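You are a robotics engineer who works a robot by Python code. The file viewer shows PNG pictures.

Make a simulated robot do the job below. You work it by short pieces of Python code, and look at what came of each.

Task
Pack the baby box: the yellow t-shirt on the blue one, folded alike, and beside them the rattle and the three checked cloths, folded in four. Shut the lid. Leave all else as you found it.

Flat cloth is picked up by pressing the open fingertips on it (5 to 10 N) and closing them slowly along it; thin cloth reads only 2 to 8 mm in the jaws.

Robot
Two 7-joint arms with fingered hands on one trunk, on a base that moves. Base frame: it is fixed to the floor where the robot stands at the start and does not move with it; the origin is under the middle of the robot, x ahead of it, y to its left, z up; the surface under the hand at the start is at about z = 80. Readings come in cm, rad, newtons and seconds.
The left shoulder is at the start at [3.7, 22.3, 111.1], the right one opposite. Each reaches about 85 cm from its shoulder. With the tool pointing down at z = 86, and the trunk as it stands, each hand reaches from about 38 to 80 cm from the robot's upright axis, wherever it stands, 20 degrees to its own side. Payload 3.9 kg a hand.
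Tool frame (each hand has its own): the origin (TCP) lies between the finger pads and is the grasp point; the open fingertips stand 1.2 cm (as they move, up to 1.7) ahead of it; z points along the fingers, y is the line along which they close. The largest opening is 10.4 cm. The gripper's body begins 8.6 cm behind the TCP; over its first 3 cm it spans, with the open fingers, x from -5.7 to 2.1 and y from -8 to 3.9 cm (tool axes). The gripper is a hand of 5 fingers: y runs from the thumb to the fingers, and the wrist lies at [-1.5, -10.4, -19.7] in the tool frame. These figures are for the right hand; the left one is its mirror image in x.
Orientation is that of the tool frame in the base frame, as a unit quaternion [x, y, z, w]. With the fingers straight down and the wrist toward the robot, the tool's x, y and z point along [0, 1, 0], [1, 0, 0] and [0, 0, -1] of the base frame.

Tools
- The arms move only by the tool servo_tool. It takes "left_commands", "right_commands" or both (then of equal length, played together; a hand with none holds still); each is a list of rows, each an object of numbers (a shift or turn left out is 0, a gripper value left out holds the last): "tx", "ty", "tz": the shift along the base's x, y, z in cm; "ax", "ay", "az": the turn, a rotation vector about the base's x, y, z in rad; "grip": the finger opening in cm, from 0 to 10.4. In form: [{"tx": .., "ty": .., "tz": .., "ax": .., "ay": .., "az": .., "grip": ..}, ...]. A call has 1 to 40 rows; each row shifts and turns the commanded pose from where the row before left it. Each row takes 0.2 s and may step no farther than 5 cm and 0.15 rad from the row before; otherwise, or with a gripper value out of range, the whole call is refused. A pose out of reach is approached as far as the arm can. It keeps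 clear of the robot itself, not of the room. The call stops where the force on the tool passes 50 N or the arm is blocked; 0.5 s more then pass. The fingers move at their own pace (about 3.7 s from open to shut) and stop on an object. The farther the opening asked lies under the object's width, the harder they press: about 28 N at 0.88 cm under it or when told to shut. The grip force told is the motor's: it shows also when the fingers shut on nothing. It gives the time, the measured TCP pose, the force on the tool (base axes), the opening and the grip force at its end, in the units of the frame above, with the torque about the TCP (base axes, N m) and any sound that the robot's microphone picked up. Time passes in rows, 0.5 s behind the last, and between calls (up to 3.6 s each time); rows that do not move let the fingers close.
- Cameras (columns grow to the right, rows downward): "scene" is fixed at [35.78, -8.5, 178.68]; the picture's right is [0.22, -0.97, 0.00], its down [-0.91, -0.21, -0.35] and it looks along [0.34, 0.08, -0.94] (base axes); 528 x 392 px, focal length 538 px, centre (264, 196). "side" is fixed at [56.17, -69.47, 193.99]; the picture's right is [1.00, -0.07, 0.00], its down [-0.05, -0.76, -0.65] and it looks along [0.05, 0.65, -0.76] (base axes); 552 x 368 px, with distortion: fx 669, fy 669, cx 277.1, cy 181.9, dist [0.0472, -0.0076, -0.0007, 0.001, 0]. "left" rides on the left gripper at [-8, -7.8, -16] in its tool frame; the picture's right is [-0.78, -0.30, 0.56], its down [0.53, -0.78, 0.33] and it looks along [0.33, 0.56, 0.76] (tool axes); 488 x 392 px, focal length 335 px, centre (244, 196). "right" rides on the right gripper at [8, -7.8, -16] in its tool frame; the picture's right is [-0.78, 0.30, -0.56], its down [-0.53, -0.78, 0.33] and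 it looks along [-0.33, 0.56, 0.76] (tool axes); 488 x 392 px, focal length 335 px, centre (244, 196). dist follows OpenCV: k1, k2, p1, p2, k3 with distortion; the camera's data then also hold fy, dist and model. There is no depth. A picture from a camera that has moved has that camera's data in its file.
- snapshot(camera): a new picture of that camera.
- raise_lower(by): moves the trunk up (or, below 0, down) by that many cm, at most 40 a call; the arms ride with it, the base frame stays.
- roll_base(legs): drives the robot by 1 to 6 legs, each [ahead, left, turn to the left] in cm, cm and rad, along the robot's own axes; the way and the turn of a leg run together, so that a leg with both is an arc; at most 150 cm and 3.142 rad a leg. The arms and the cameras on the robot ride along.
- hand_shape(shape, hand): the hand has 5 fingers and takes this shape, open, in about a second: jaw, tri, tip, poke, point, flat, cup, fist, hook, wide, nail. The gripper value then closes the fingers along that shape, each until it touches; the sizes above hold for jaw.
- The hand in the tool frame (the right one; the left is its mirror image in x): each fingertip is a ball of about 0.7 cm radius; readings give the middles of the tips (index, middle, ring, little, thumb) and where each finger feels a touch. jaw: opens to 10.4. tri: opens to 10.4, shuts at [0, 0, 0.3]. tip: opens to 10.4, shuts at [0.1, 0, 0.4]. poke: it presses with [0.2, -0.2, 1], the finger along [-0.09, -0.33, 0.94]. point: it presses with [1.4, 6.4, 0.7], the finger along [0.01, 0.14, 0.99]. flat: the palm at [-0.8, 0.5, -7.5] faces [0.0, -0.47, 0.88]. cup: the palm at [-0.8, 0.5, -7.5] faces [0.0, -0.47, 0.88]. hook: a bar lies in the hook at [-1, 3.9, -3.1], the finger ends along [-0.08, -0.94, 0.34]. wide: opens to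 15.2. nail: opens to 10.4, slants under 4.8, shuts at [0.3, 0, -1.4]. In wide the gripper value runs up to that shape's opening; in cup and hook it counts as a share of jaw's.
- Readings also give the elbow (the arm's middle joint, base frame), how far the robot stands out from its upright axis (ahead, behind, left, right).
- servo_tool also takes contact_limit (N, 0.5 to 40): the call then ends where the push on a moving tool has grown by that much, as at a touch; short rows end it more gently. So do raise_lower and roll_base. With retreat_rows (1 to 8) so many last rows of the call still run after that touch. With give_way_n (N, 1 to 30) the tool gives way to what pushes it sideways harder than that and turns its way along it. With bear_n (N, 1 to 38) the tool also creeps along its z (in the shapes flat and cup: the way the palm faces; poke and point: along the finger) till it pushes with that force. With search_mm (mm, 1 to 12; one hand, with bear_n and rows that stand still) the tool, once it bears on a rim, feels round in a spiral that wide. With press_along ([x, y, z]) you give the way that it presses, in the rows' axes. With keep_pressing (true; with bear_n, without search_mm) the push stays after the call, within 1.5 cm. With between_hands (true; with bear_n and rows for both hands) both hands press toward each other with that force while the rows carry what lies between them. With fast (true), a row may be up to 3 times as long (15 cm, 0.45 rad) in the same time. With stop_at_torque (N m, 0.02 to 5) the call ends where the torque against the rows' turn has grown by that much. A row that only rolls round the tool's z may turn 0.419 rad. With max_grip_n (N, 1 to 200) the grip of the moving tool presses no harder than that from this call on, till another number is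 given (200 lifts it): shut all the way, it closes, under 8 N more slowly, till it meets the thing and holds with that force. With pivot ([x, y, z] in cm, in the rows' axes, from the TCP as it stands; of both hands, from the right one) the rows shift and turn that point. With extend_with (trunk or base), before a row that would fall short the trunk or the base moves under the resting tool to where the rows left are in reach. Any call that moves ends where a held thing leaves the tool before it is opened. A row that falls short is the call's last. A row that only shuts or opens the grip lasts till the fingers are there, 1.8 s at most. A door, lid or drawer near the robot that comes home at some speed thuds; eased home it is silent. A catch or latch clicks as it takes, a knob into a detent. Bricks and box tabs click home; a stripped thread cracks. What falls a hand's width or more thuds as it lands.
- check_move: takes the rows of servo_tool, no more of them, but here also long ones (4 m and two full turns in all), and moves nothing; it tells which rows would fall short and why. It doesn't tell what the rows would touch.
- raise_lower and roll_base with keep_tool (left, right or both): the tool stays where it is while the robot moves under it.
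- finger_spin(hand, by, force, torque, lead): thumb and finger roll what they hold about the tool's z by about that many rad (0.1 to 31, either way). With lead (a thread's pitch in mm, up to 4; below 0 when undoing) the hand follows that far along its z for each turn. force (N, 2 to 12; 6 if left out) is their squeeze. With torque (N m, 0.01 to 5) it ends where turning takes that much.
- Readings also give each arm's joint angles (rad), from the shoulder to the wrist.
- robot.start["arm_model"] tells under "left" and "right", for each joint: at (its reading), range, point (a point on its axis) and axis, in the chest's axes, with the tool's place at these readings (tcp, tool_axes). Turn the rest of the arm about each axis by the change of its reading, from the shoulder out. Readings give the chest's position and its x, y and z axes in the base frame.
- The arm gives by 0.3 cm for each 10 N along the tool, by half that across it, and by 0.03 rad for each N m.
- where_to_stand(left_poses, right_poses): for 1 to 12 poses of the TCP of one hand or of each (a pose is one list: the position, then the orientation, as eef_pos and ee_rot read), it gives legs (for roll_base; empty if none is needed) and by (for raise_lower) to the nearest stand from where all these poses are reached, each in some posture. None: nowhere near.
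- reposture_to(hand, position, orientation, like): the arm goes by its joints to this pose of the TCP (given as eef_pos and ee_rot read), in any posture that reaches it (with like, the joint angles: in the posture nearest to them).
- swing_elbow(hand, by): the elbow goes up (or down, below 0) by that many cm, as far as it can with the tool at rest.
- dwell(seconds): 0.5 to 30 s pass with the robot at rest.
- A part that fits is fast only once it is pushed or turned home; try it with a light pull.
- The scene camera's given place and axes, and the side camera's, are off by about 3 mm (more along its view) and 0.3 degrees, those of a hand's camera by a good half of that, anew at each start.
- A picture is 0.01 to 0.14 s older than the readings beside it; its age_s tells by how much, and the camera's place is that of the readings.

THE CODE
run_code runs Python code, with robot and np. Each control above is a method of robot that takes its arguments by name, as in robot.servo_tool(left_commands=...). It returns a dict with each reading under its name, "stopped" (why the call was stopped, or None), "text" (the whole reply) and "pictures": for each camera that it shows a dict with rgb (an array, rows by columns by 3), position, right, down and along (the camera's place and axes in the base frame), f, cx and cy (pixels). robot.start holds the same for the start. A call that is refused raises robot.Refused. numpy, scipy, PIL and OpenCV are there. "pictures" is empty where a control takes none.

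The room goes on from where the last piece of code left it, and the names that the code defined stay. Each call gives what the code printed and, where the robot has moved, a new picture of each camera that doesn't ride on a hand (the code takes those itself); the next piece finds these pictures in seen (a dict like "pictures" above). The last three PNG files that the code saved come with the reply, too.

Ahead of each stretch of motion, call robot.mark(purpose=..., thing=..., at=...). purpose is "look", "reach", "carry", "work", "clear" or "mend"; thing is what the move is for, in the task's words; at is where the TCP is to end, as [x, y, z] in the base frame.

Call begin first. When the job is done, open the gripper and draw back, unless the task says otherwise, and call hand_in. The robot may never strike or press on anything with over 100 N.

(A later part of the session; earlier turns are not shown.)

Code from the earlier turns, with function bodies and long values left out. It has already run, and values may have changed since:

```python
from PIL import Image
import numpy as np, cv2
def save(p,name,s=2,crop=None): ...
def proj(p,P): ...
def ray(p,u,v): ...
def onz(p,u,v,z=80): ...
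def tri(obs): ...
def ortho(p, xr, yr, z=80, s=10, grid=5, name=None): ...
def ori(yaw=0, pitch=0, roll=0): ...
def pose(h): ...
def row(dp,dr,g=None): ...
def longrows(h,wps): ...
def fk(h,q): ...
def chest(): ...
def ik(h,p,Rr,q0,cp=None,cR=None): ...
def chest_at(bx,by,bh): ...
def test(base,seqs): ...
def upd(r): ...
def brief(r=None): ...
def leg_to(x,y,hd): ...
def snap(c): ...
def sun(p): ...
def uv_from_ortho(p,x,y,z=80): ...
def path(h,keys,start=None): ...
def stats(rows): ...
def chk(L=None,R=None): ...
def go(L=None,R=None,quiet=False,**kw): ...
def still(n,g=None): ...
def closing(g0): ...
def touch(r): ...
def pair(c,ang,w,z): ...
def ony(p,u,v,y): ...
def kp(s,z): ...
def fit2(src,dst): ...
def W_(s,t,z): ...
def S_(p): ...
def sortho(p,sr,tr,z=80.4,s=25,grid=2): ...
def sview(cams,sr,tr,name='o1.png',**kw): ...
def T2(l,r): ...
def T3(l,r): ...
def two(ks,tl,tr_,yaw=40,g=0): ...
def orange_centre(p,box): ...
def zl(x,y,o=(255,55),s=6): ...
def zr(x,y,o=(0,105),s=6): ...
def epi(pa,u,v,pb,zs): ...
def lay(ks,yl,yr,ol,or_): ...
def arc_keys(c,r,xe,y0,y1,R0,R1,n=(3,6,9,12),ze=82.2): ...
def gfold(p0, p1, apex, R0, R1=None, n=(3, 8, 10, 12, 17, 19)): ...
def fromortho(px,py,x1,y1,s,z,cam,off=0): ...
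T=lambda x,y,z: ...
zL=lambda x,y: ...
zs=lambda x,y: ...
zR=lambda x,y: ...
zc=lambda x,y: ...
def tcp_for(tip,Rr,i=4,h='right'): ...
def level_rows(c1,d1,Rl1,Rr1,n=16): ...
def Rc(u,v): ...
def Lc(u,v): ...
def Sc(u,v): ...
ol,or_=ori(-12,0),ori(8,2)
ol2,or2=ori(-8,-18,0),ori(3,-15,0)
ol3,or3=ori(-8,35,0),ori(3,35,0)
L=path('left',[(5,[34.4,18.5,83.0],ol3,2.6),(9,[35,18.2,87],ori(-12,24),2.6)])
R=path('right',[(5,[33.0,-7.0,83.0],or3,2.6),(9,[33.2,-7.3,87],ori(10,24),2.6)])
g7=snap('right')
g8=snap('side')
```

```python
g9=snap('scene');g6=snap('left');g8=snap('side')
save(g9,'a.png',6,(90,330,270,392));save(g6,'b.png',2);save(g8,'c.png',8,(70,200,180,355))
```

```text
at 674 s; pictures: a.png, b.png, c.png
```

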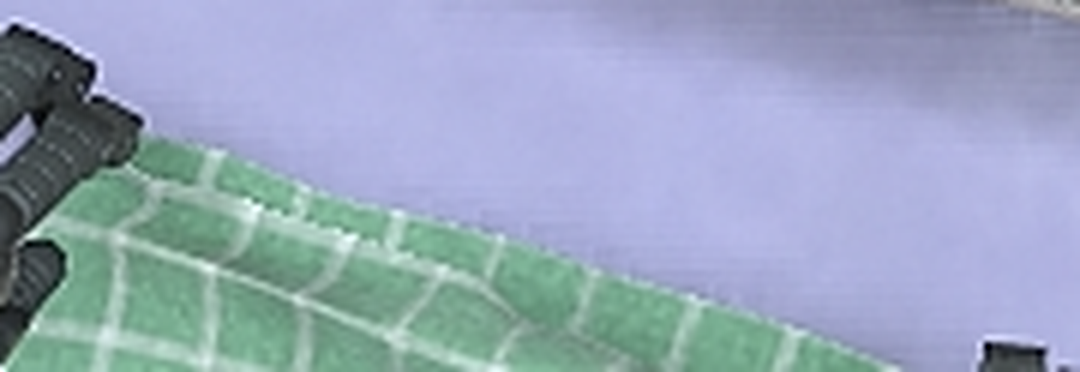

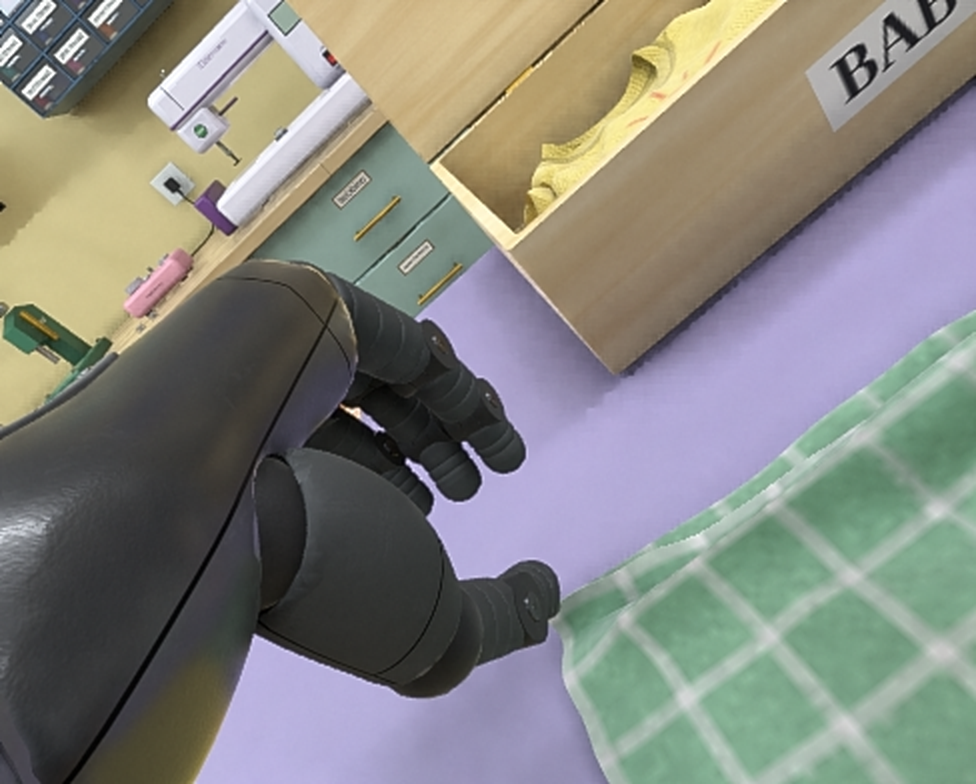

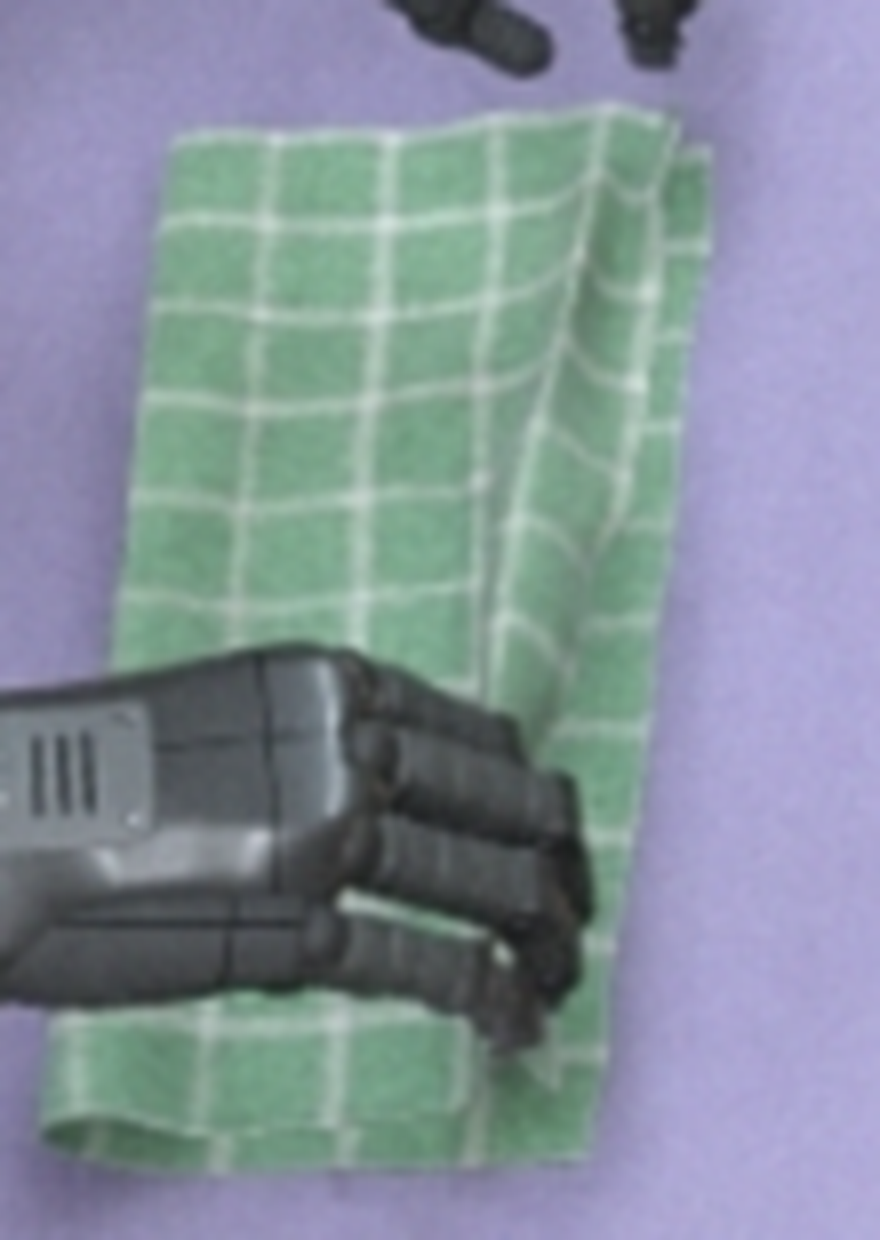

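```python
oa,ob=ori(-12,2),ori(12,2)
L=path('left',[(6,[33.0,11.3,85.2],oa,3.3),(9,[32.95,11.3,82.1],oa,3.3)])
R=path('right',[(6,[32.4,-5.7,85.4],ob,3.2),(9,[32.3,-5.7,82.1],ob,3.2)])
if chk(L,R):
    robot.mark(purpose="mend",thing="green checked cloth",at=[31.4,-5.4,81.4])
    go(L,R,quiet=True)
    go(still(3),still(3),bear_n=4)
    n=8
    L=[row([-0.4/n,-0.2/n,0],[0,0,0],3.3+2.2*(i+1)/n) for i in range(n)]
    R=[row([-0.95/n,0.35/n,0],[0,0,0],3.2+3.7*(i+1)/n) for i in range(n)]
    go(L,R,bear_n=4)
    pl,_=pose('left');pr,_=pose('right')
    go(path('left',[(4,pl+[0.3,0,5],oa,None)]),path('right',[(4,pr+[-0.3,0,5],ob,None)]),quiet=True)
    g6=snap('left');g7=snap('right');g8=snap('side')
    save(g6,'a.png',2);save(g7,'b.png',2);ortho(g8,(14,46),(-16,26),80.6,22,2,'c.png')
```

```text
L (9, np.float64(1.91), np.float64(0.065))
R (9, np.float64(1.36), np.float64(0.065))
['every row is in reach']
t=678.1 stopped=None
left: p=[33.0, 11.38, 81.68] F=[-0.1, -0.4, 0.4] gap=3.3 gf=0.0 q=[1.44, 0.84, -1.63, 1.93, 0.74, -1.03, 1.12]
right: p=[32.3, -5.72, 81.55] F=[1.1, 1.1, 0.8] gap=3.23 gf=0.1 q=[1.45, 0.43, -1.66, 1.81, 0.68, -1.24, 1.35]
t=680.2 stopped=None
left: p=[32.72, 11.22, 81.42] F=[1.3, -0.7, 3.9] gap=5.83 gf=0.1 q=[1.43, 0.84, -1.63, 1.93, 0.73, -1.04, 1.12]
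right: p=[31.37, -5.39, 81.38] F=[1.6, 1.3, 3.6] gap=7.15 gf=0.1 q=[1.44, 0.43, -1.66, 1.83, 0.66, -1.26, 1.37]
at 682 s; pictures: scene, side, a.png, b.png, c.png
```

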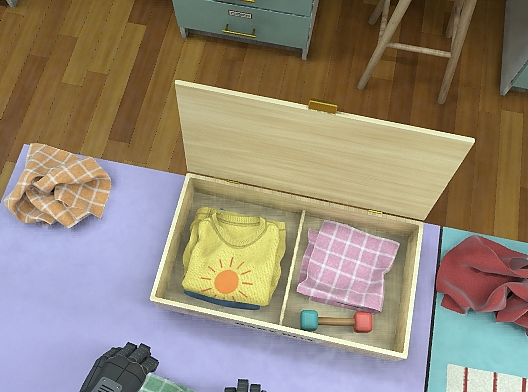

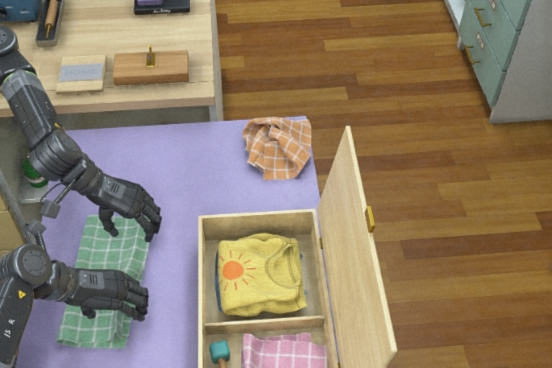

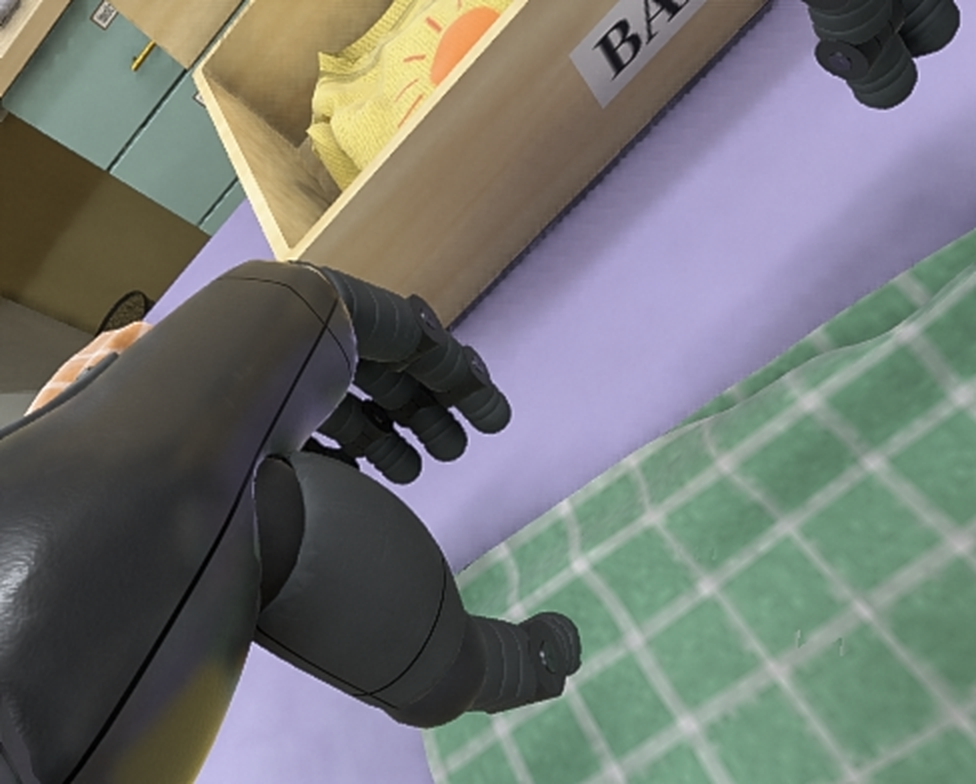

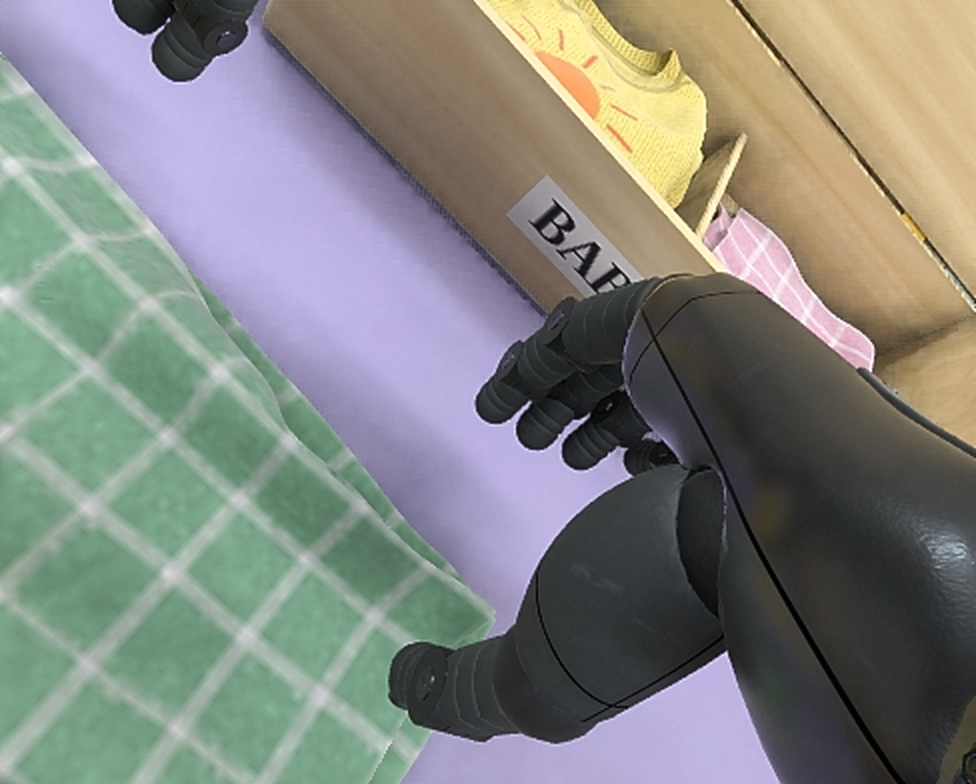

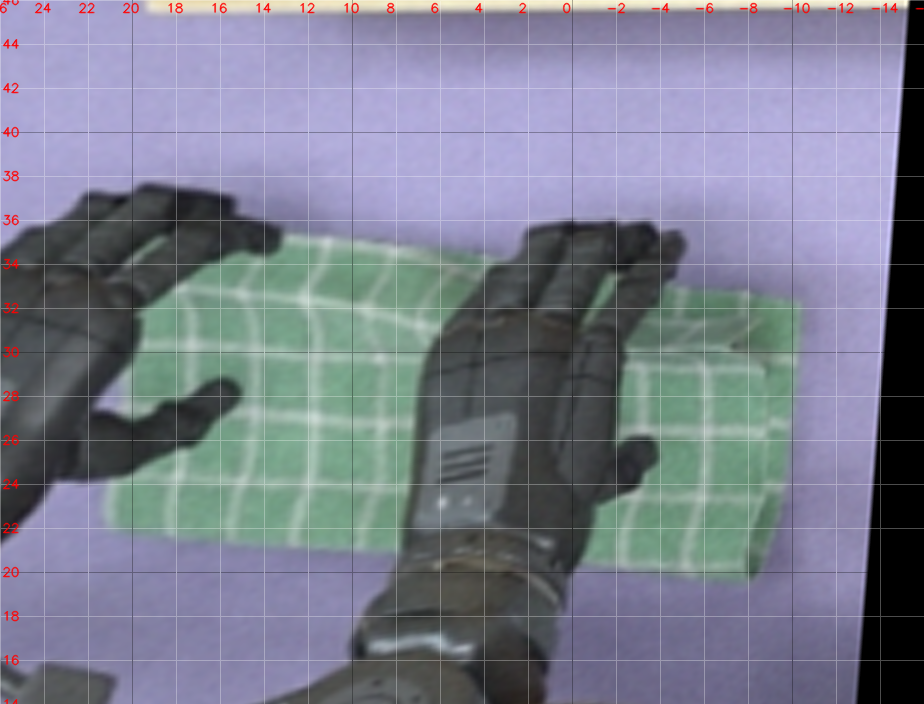

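```python
oa,ob=ori(-25,0),ori(0,0)
L=path('left',[(5,[29,14.5,84],oa,5.0),(10,[28.6,14.8,81.5],oa,5.0)])
R=path('right',[(6,[27.4,-4.4,85.6],ob,1.6),(10,[27,-3.8,82.2],ob,1.6)])
if chk(L,R):
    robot.mark(purpose="mend",thing="green checked cloth",at=[36,-4.8,81.9])
    go(L,R)
    R=path('right',[(2,[28.3,-3.9,81.9],ob,1.6),(11,[36.2,-4.8,81.85],ob,1.6),(15,[36.6,-5.3,86.5],ob,3.2)])
    L=still(11)+path('left',[(4,[28.8,14.6,86.5],oa,3.2)])
    go(L,R)
    g6=snap('left');g7=snap('right');g8=snap('side')
    save(g6,'a.png',2);save(g7,'b.png',2);ortho(g8,(14,46),(-16,26),80.6,22,2,'c.png')
```

```text
L (10, np.float64(1.51), np.float64(0.046))
R (10, np.float64(1.15), np.float64(0.035))
['every row is in reach']
t=684.0 stopped=None
left: p=[28.61, 14.81, 81.48] F=[-0.2, -0.5, 0.4] gap=5.04 gf=0.1 q=[1.44, 1.03, -1.65, 2.03, 0.88, -0.88, 0.8]
right: p=[26.99, -3.81, 82.2] F=[0.7, 1.0, 0.5] gap=1.65 gf=0.1 q=[1.44, 0.34, -1.64, 1.92, 0.67, -1.53, 1.63]
t=687.4 stopped=None
left: p=[28.79, 14.55, 86.52] F=[-0.4, -0.5, 0.0] gap=3.19 gf=0.0 q=[1.56, 1.04, -1.63, 2.07, 1.03, -0.96, 0.75]
right: p=[36.64, -5.31, 86.5] F=[0.6, 0.7, 0.1] gap=3.19 gf=0.0 q=[1.54, 0.33, -1.57, 1.62, 0.82, -1.38, 1.38]
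at 687 s; pictures: scene, side, a.png, b.png, c.png
```

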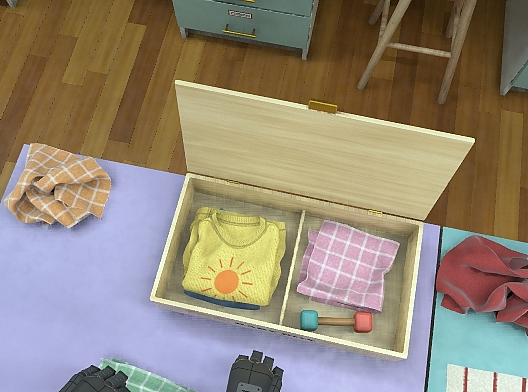

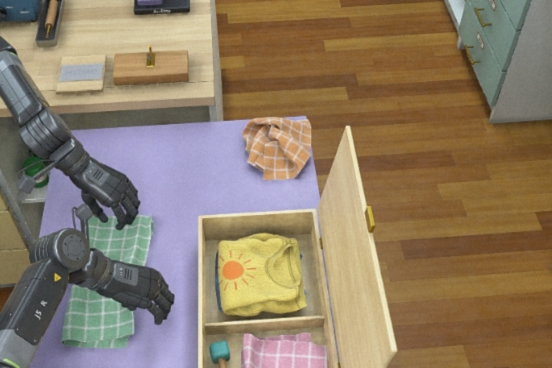

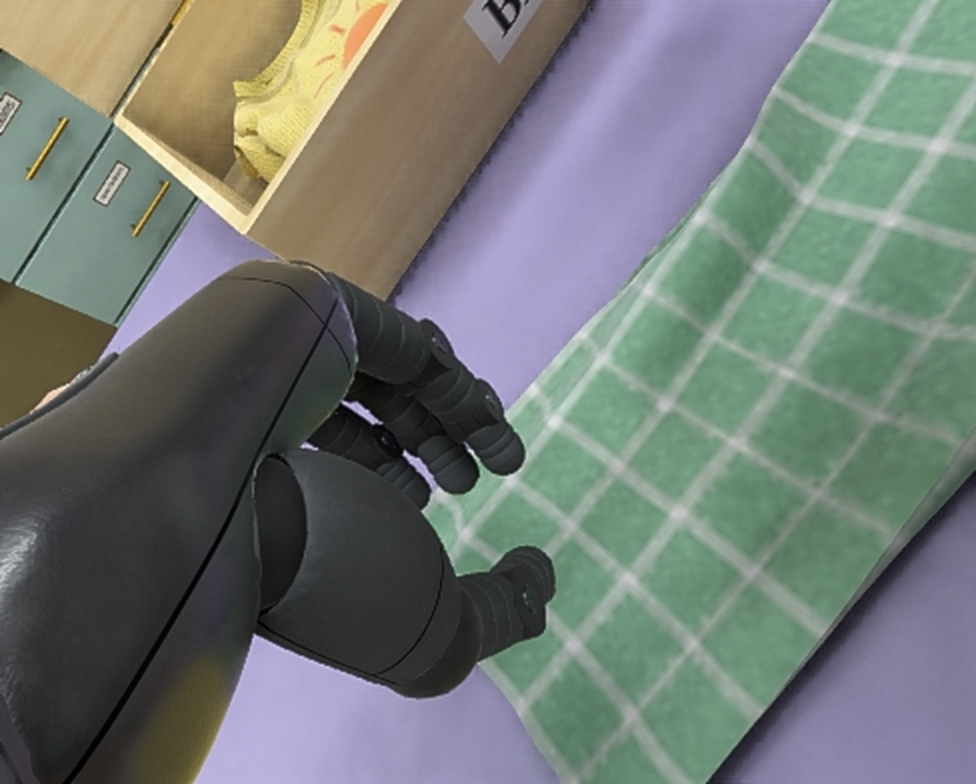

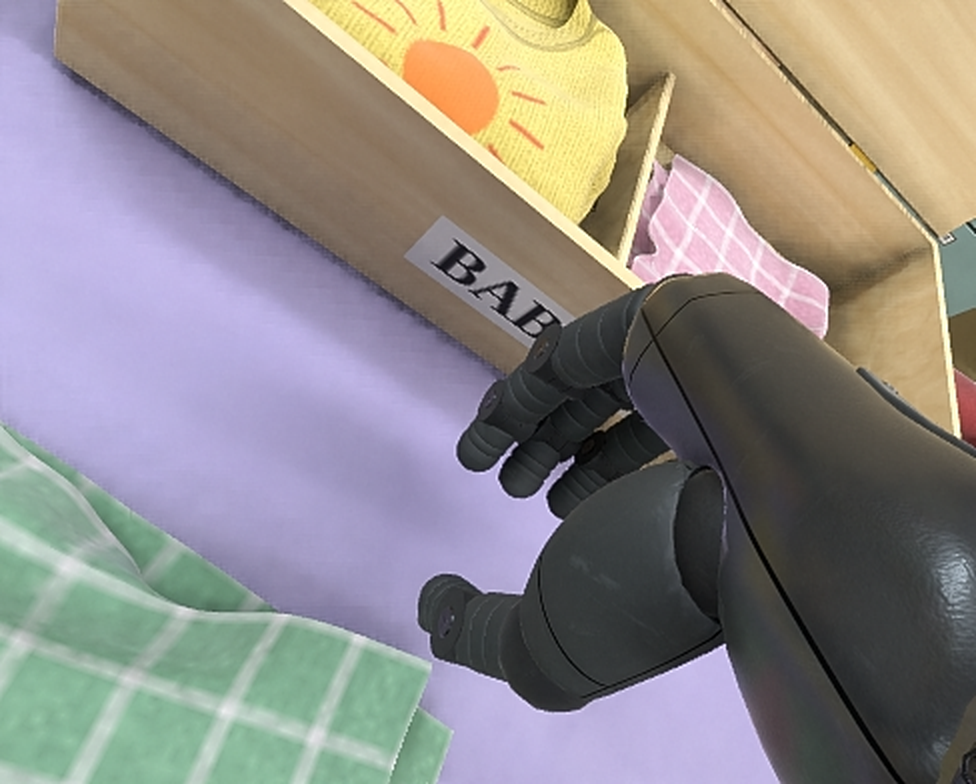

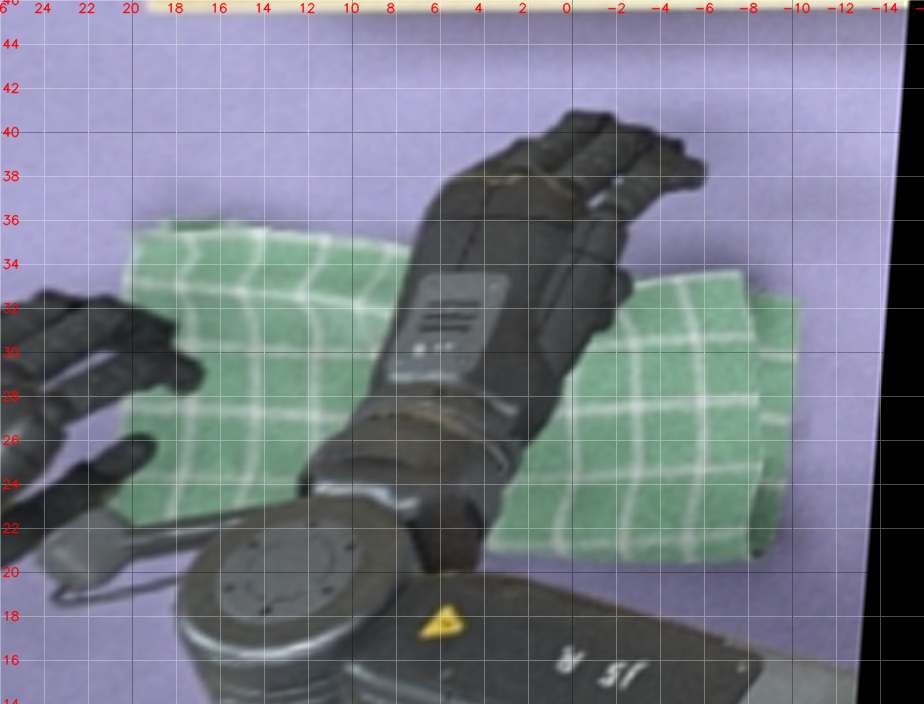

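```python
oL2,oR2=ori(-95,-4),ori(86,4)
R=path('right',[(7,[26.5,-8.5,88],ori(50,2),3.0),(14,[21.4,-7.4,86],oR2,3.0)])
L=path('left',[(5,[31,10,88.5],ori(-52,0),3.2),(14,[31.3,-7.2,86],oL2,3.2)])
if chk(L,R):
    robot.mark(purpose="reach",thing="green checked cloth",at=[31.1,-7.6,81.4])
    go(L,R)
    g6=snap('left');g7=snap('right');g8=snap('side')
    a=ortho(g6,(16,38),(-14,4),80.4,36,2);b=ortho(g7,(16,38),(-14,4),80.4,36,2)
    Image.fromarray(np.hstack([a,b])).save('a.png');save(g7,'b.png',2);save(g8,'c.png',8,(50,270,170,368))
```

```text
L (14, np.float64(2.57), np.float64(0.093))
R (14, np.float64(1.97), np.float64(0.125))
['every row is in reach']
t=691.4 stopped=None
left: p=[31.32, -7.2, 85.97] F=[-0.3, -0.5, 0.0] gap=3.12 gf=0.1 q=[1.53, 0.33, -1.54, 1.35, 1.83, -1.09, -0.74]
right: p=[21.36, -7.38, 86.01] F=[1.1, 1.0, 0.4] gap=3.08 gf=0.1 q=[1.51, 0.73, -1.6, 1.96, 1.66, -0.81, -0.36]
at 691 s; pictures: scene, side, a.png, b.png, c.png
```

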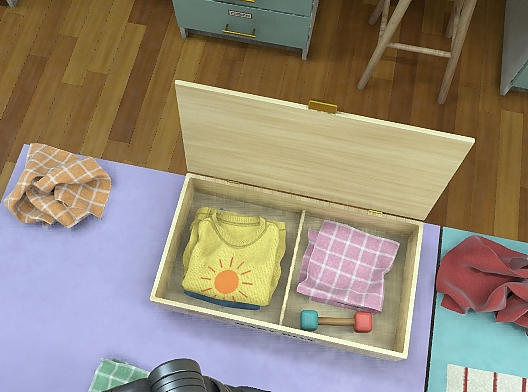

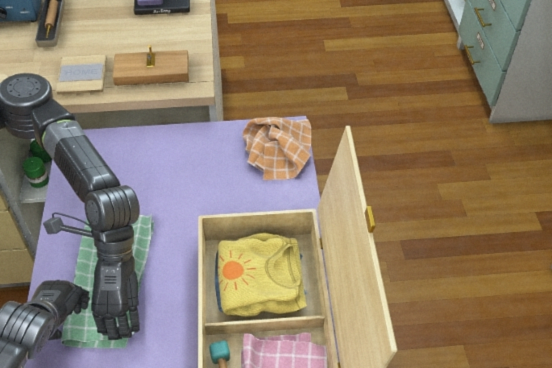

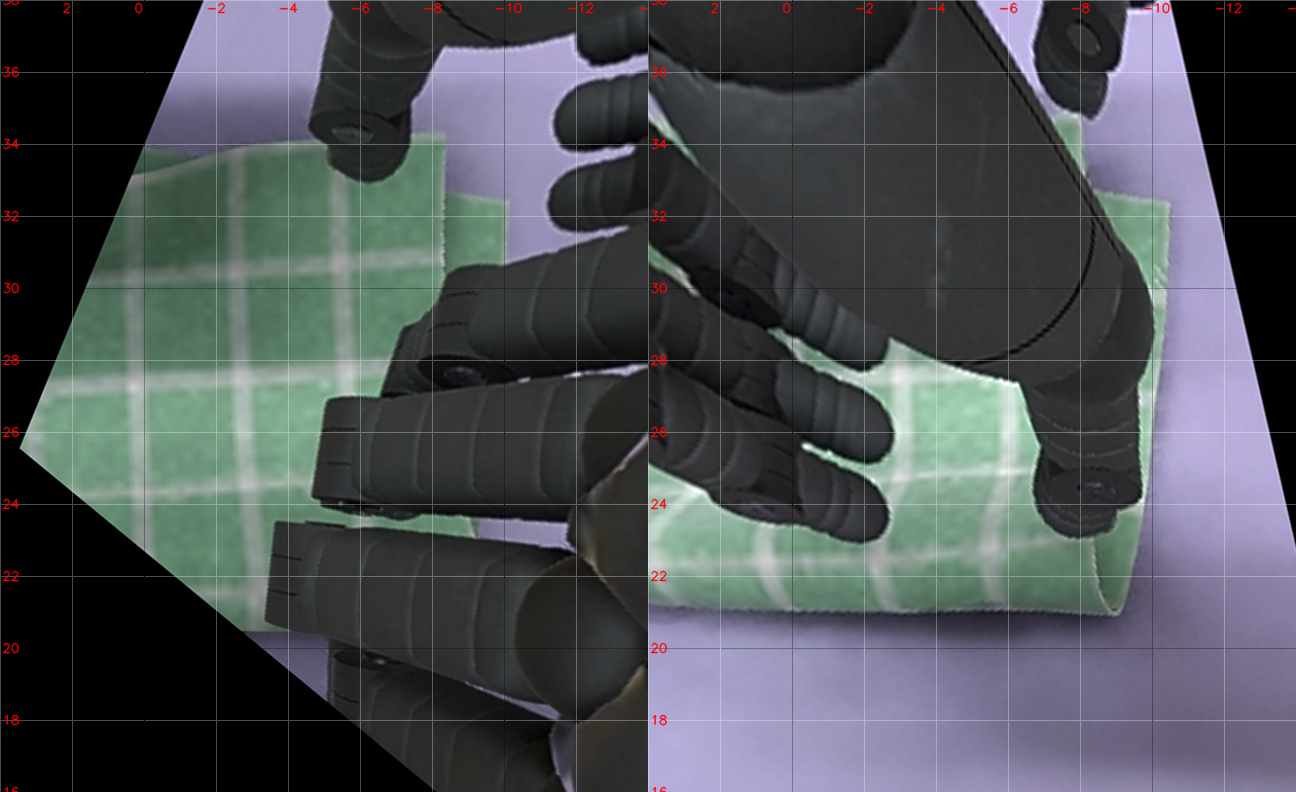

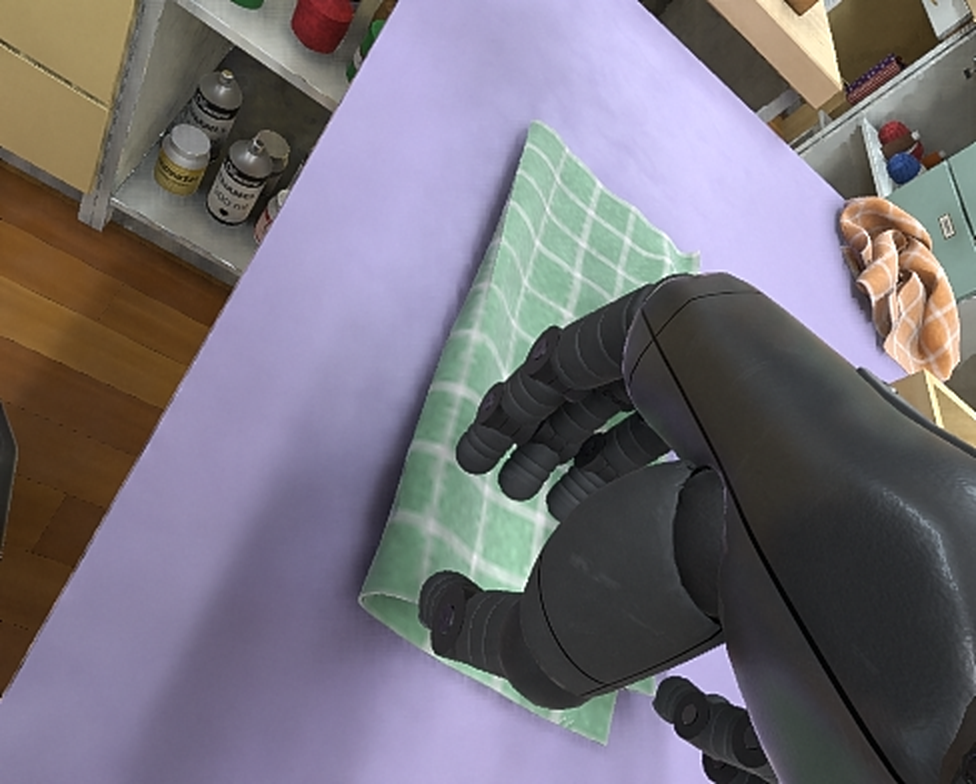

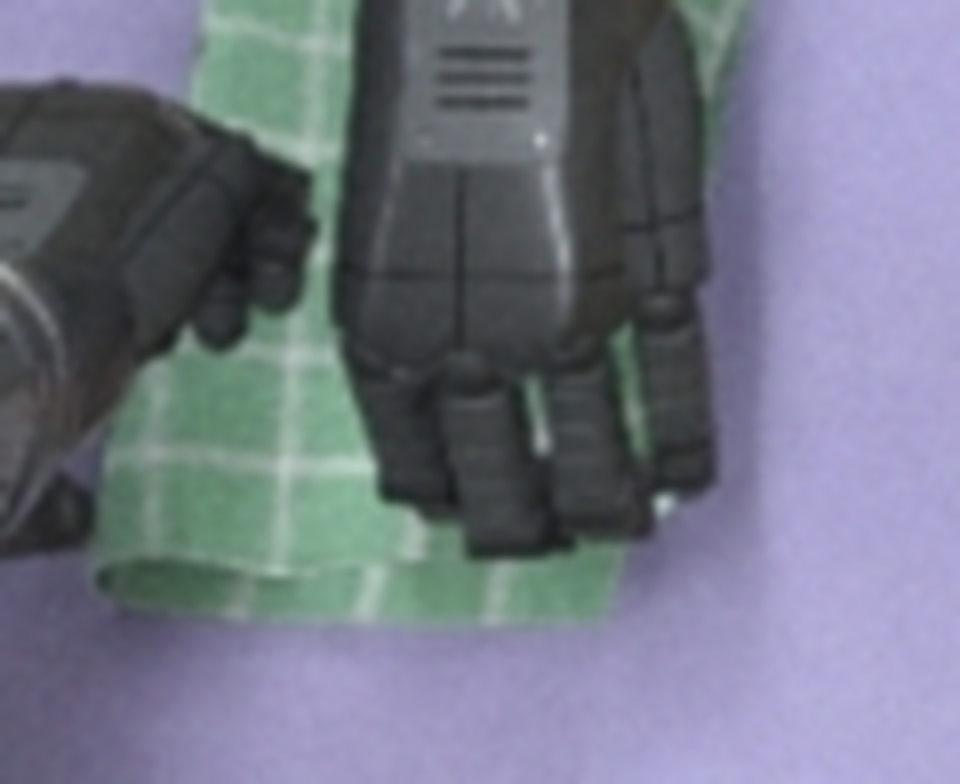

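```python
oT=ori(-93,1)
L=path('left',[(6,[33,6,87.5],oT,2.4),(12,[34.0,18.6,85.5],oT,2.4)])
R=path('right',[(4,[22,-9,90],ori(68,2,6),4.0),(12,[25,-11.5,96],ori(25,0,25),4.0)])
if chk(L,R):
    robot.mark(purpose="mend",thing="green checked cloth",at=[34,19,81.3])
    go(L,R)
    g6=snap('left');g8=snap('side')
    ortho(g6,(24,42),(10,26),80.6,40,2,'a.png');ortho(g8,(14,46),(-16,26),80.6,22,2,'c.png');save(g8,'b.png',10,(90,310,160,360))
```

```text
L (12, np.float64(2.32), np.float64(0.015))
R (12, np.float64(1.16), np.float64(0.101))
['every row is in reach']
t=695.0 stopped=None
left: p=[33.93, 18.52, 85.48] F=[0.0, -0.4, 0.4] gap=2.46 gf=0.1 q=[1.42, 0.82, -1.38, 1.28, 2.04, -1.31, -1.28]
right: p=[25.06, -11.47, 95.98] F=[1.1, 1.0, 0.3] gap=3.96 gf=0.0 q=[1.67, 0.93, -1.53, 2.1, 1.4, -0.87, 0.96]
at 695 s; pictures: scene, side, a.png, c.png, b.png
```

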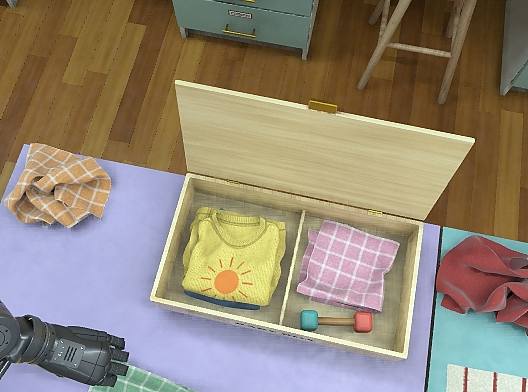

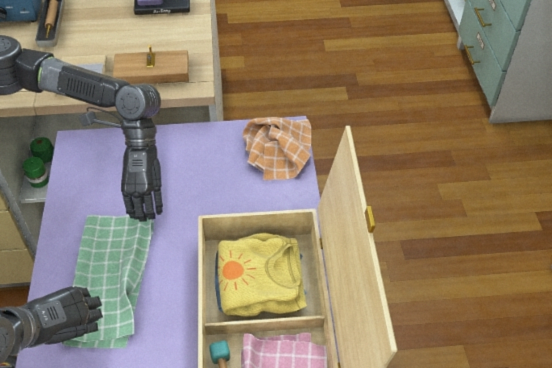

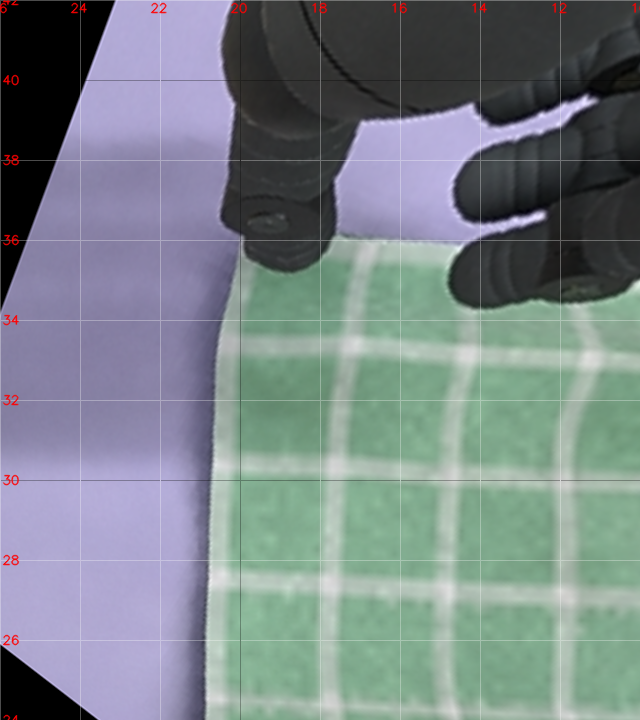

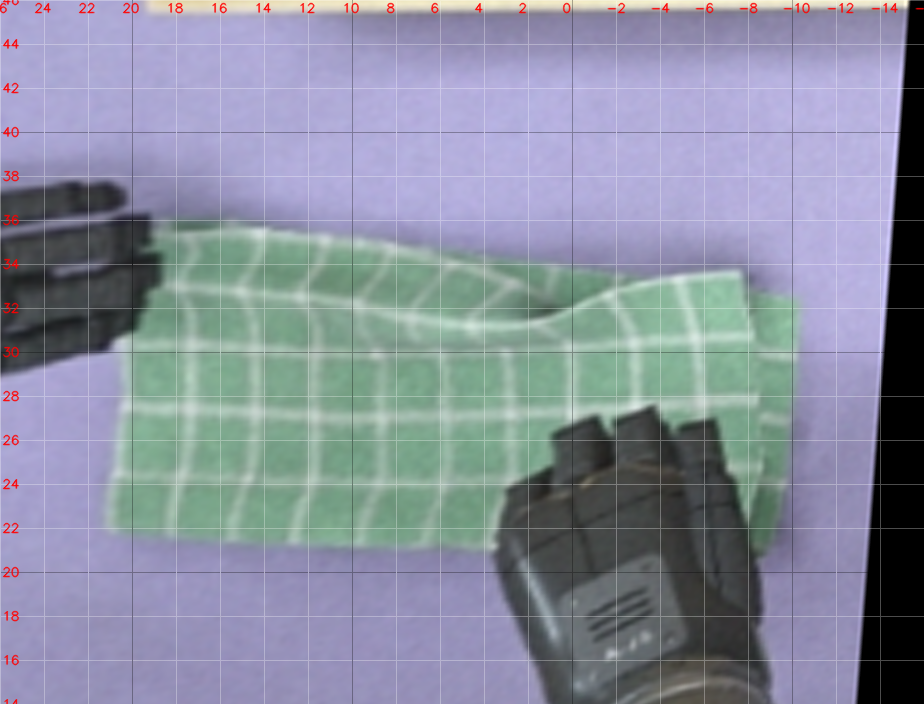

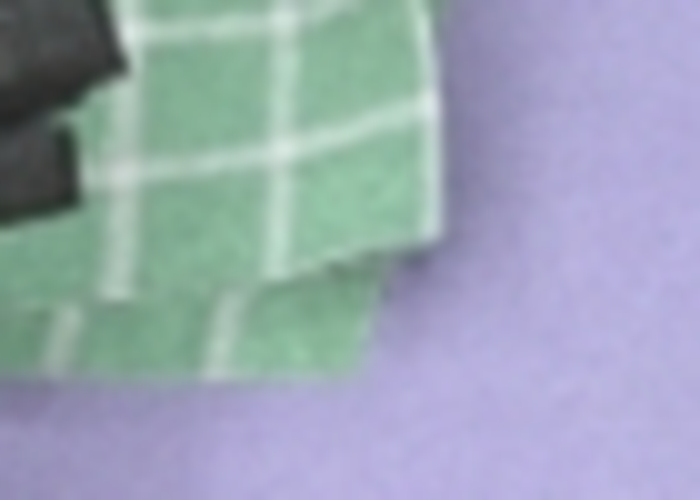

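```python
go(path('left',[(4,[34.3,19.2,82.1],oT,2.4)]),quiet=True)
go(still(4),bear_n=7,quiet=True)
go(closing(2.4),bear_n=7,max_grip_n=15)
go(path('left',[(4,[33.5,18.2,86],oT,0)]))
g6=snap('left');g8=snap('side');g7=snap('right')
save(g6,'a.png',2);save(g7,'b.png',2);save(g8,'c.png',6,(50,170,200,360))
```

```text
t=699.8 stopped=None
left: p=[34.42, 19.08, 81.27] F=[1.3, -1.6, 8.4] gap=0.97 gf=15.1 q=[1.36, 0.79, -1.41, 1.2, 2.05, -1.26, -1.37]
right: p=[24.99, -11.47, 95.99] F=[0.9, 1.3, 0.7] gap=3.96 gf=0.1 q=[1.69, 0.93, -1.56, 2.1, 1.4, -0.85, 0.96]
t=701.1 stopped=None
left: p=[33.4, 18.35, 85.59] F=[0.0, -0.3, -0.1] gap=0.48 gf=14.8 q=[1.42, 0.83, -1.38, 1.3, 2.04, -1.3, -1.26]
right: p=[25.01, -11.43, 96.0] F=[0.9, 1.3, 0.5] gap=3.96 gf=0.1 q=[1.7, 0.93, -1.56, 2.1, 1.4, -0.86, 0.96]
at 701 s; pictures: scene, side, a.png, b.png, c.png
```

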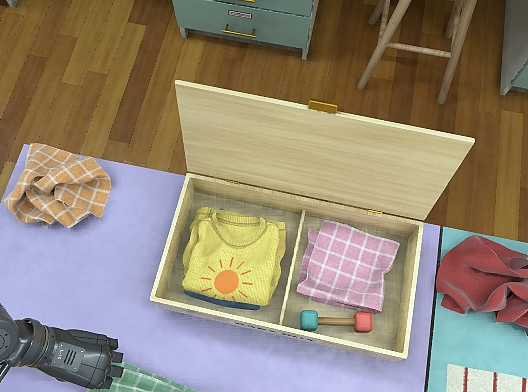

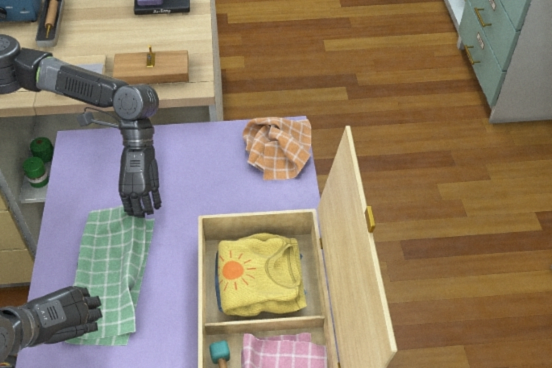

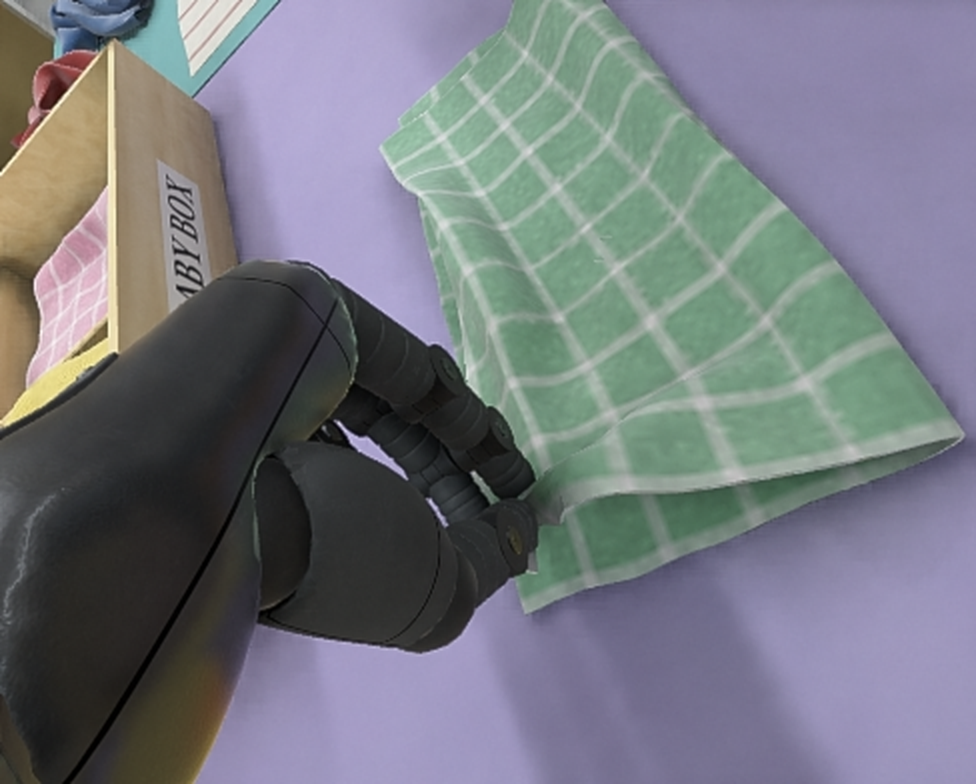

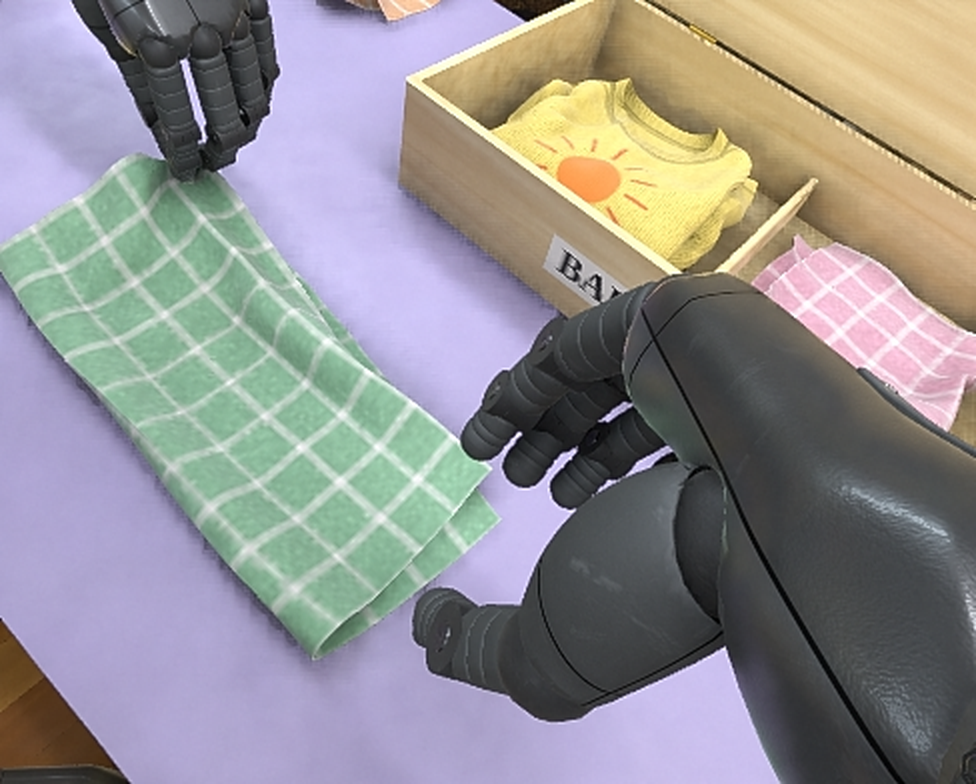

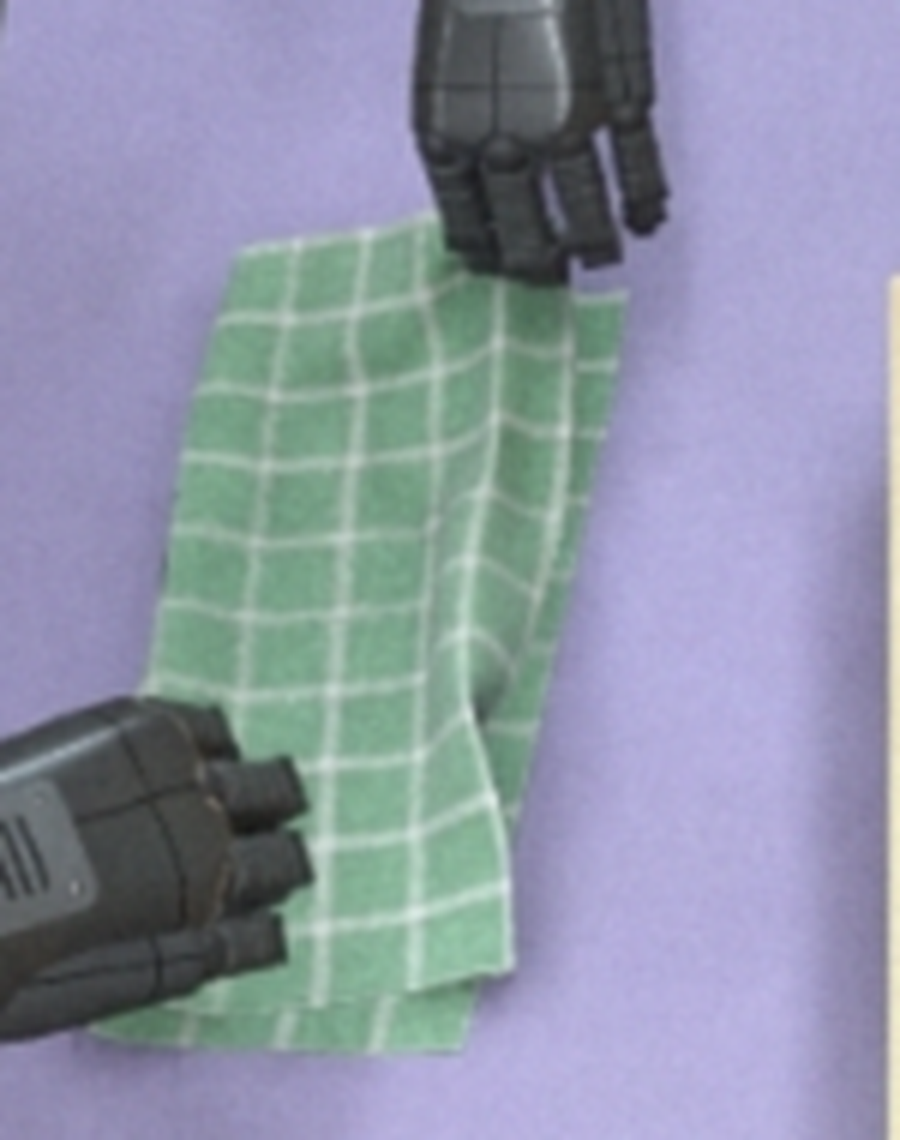

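```python
L=path('left',[(8,[32,14,100],ori(-55,0),0),(17,[32,8,115],ori(-10,3),0),(23,[32,7,120],ori(12,5),0)])
R=path('right',[(23,[25.5,-10.5,97],ori(-25,0,52),4.0)])
if chk(L,R):
    robot.mark(purpose="mend",thing="green checked cloth",at=[32,7,120])
    go(L,R)
    for i in range(4):
        g6=snap('left');g7=snap('right');g8=snap('side')
    save(g6,'a.png',4,(244,160,488,392));save(g7,'b.png',2);save(g8,'c.png',5,(30,120,200,320))
```

```text
L (23, np.float64(2.02), np.float64(0.087))
R (23, np.float64(0.06), np.float64(0.043))
['every row is in reach']
t=706.8 stopped=None
left: p=[31.99, 6.92, 119.96] F=[-0.2, -0.5, -0.3] gap=0.0 gf=15.1 q=[2.28, 0.52, -1.52, 1.64, 1.41, -1.7, 1.27]
right: p=[25.46, -10.58, 96.92] F=[1.1, 1.4, 0.7] gap=3.96 gf=0.1 q=[1.34, 0.89, -1.39, 2.44, 0.41, -1.27, 2.4]
at 708 s; pictures: scene, side, a.png, b.png, c.png
```

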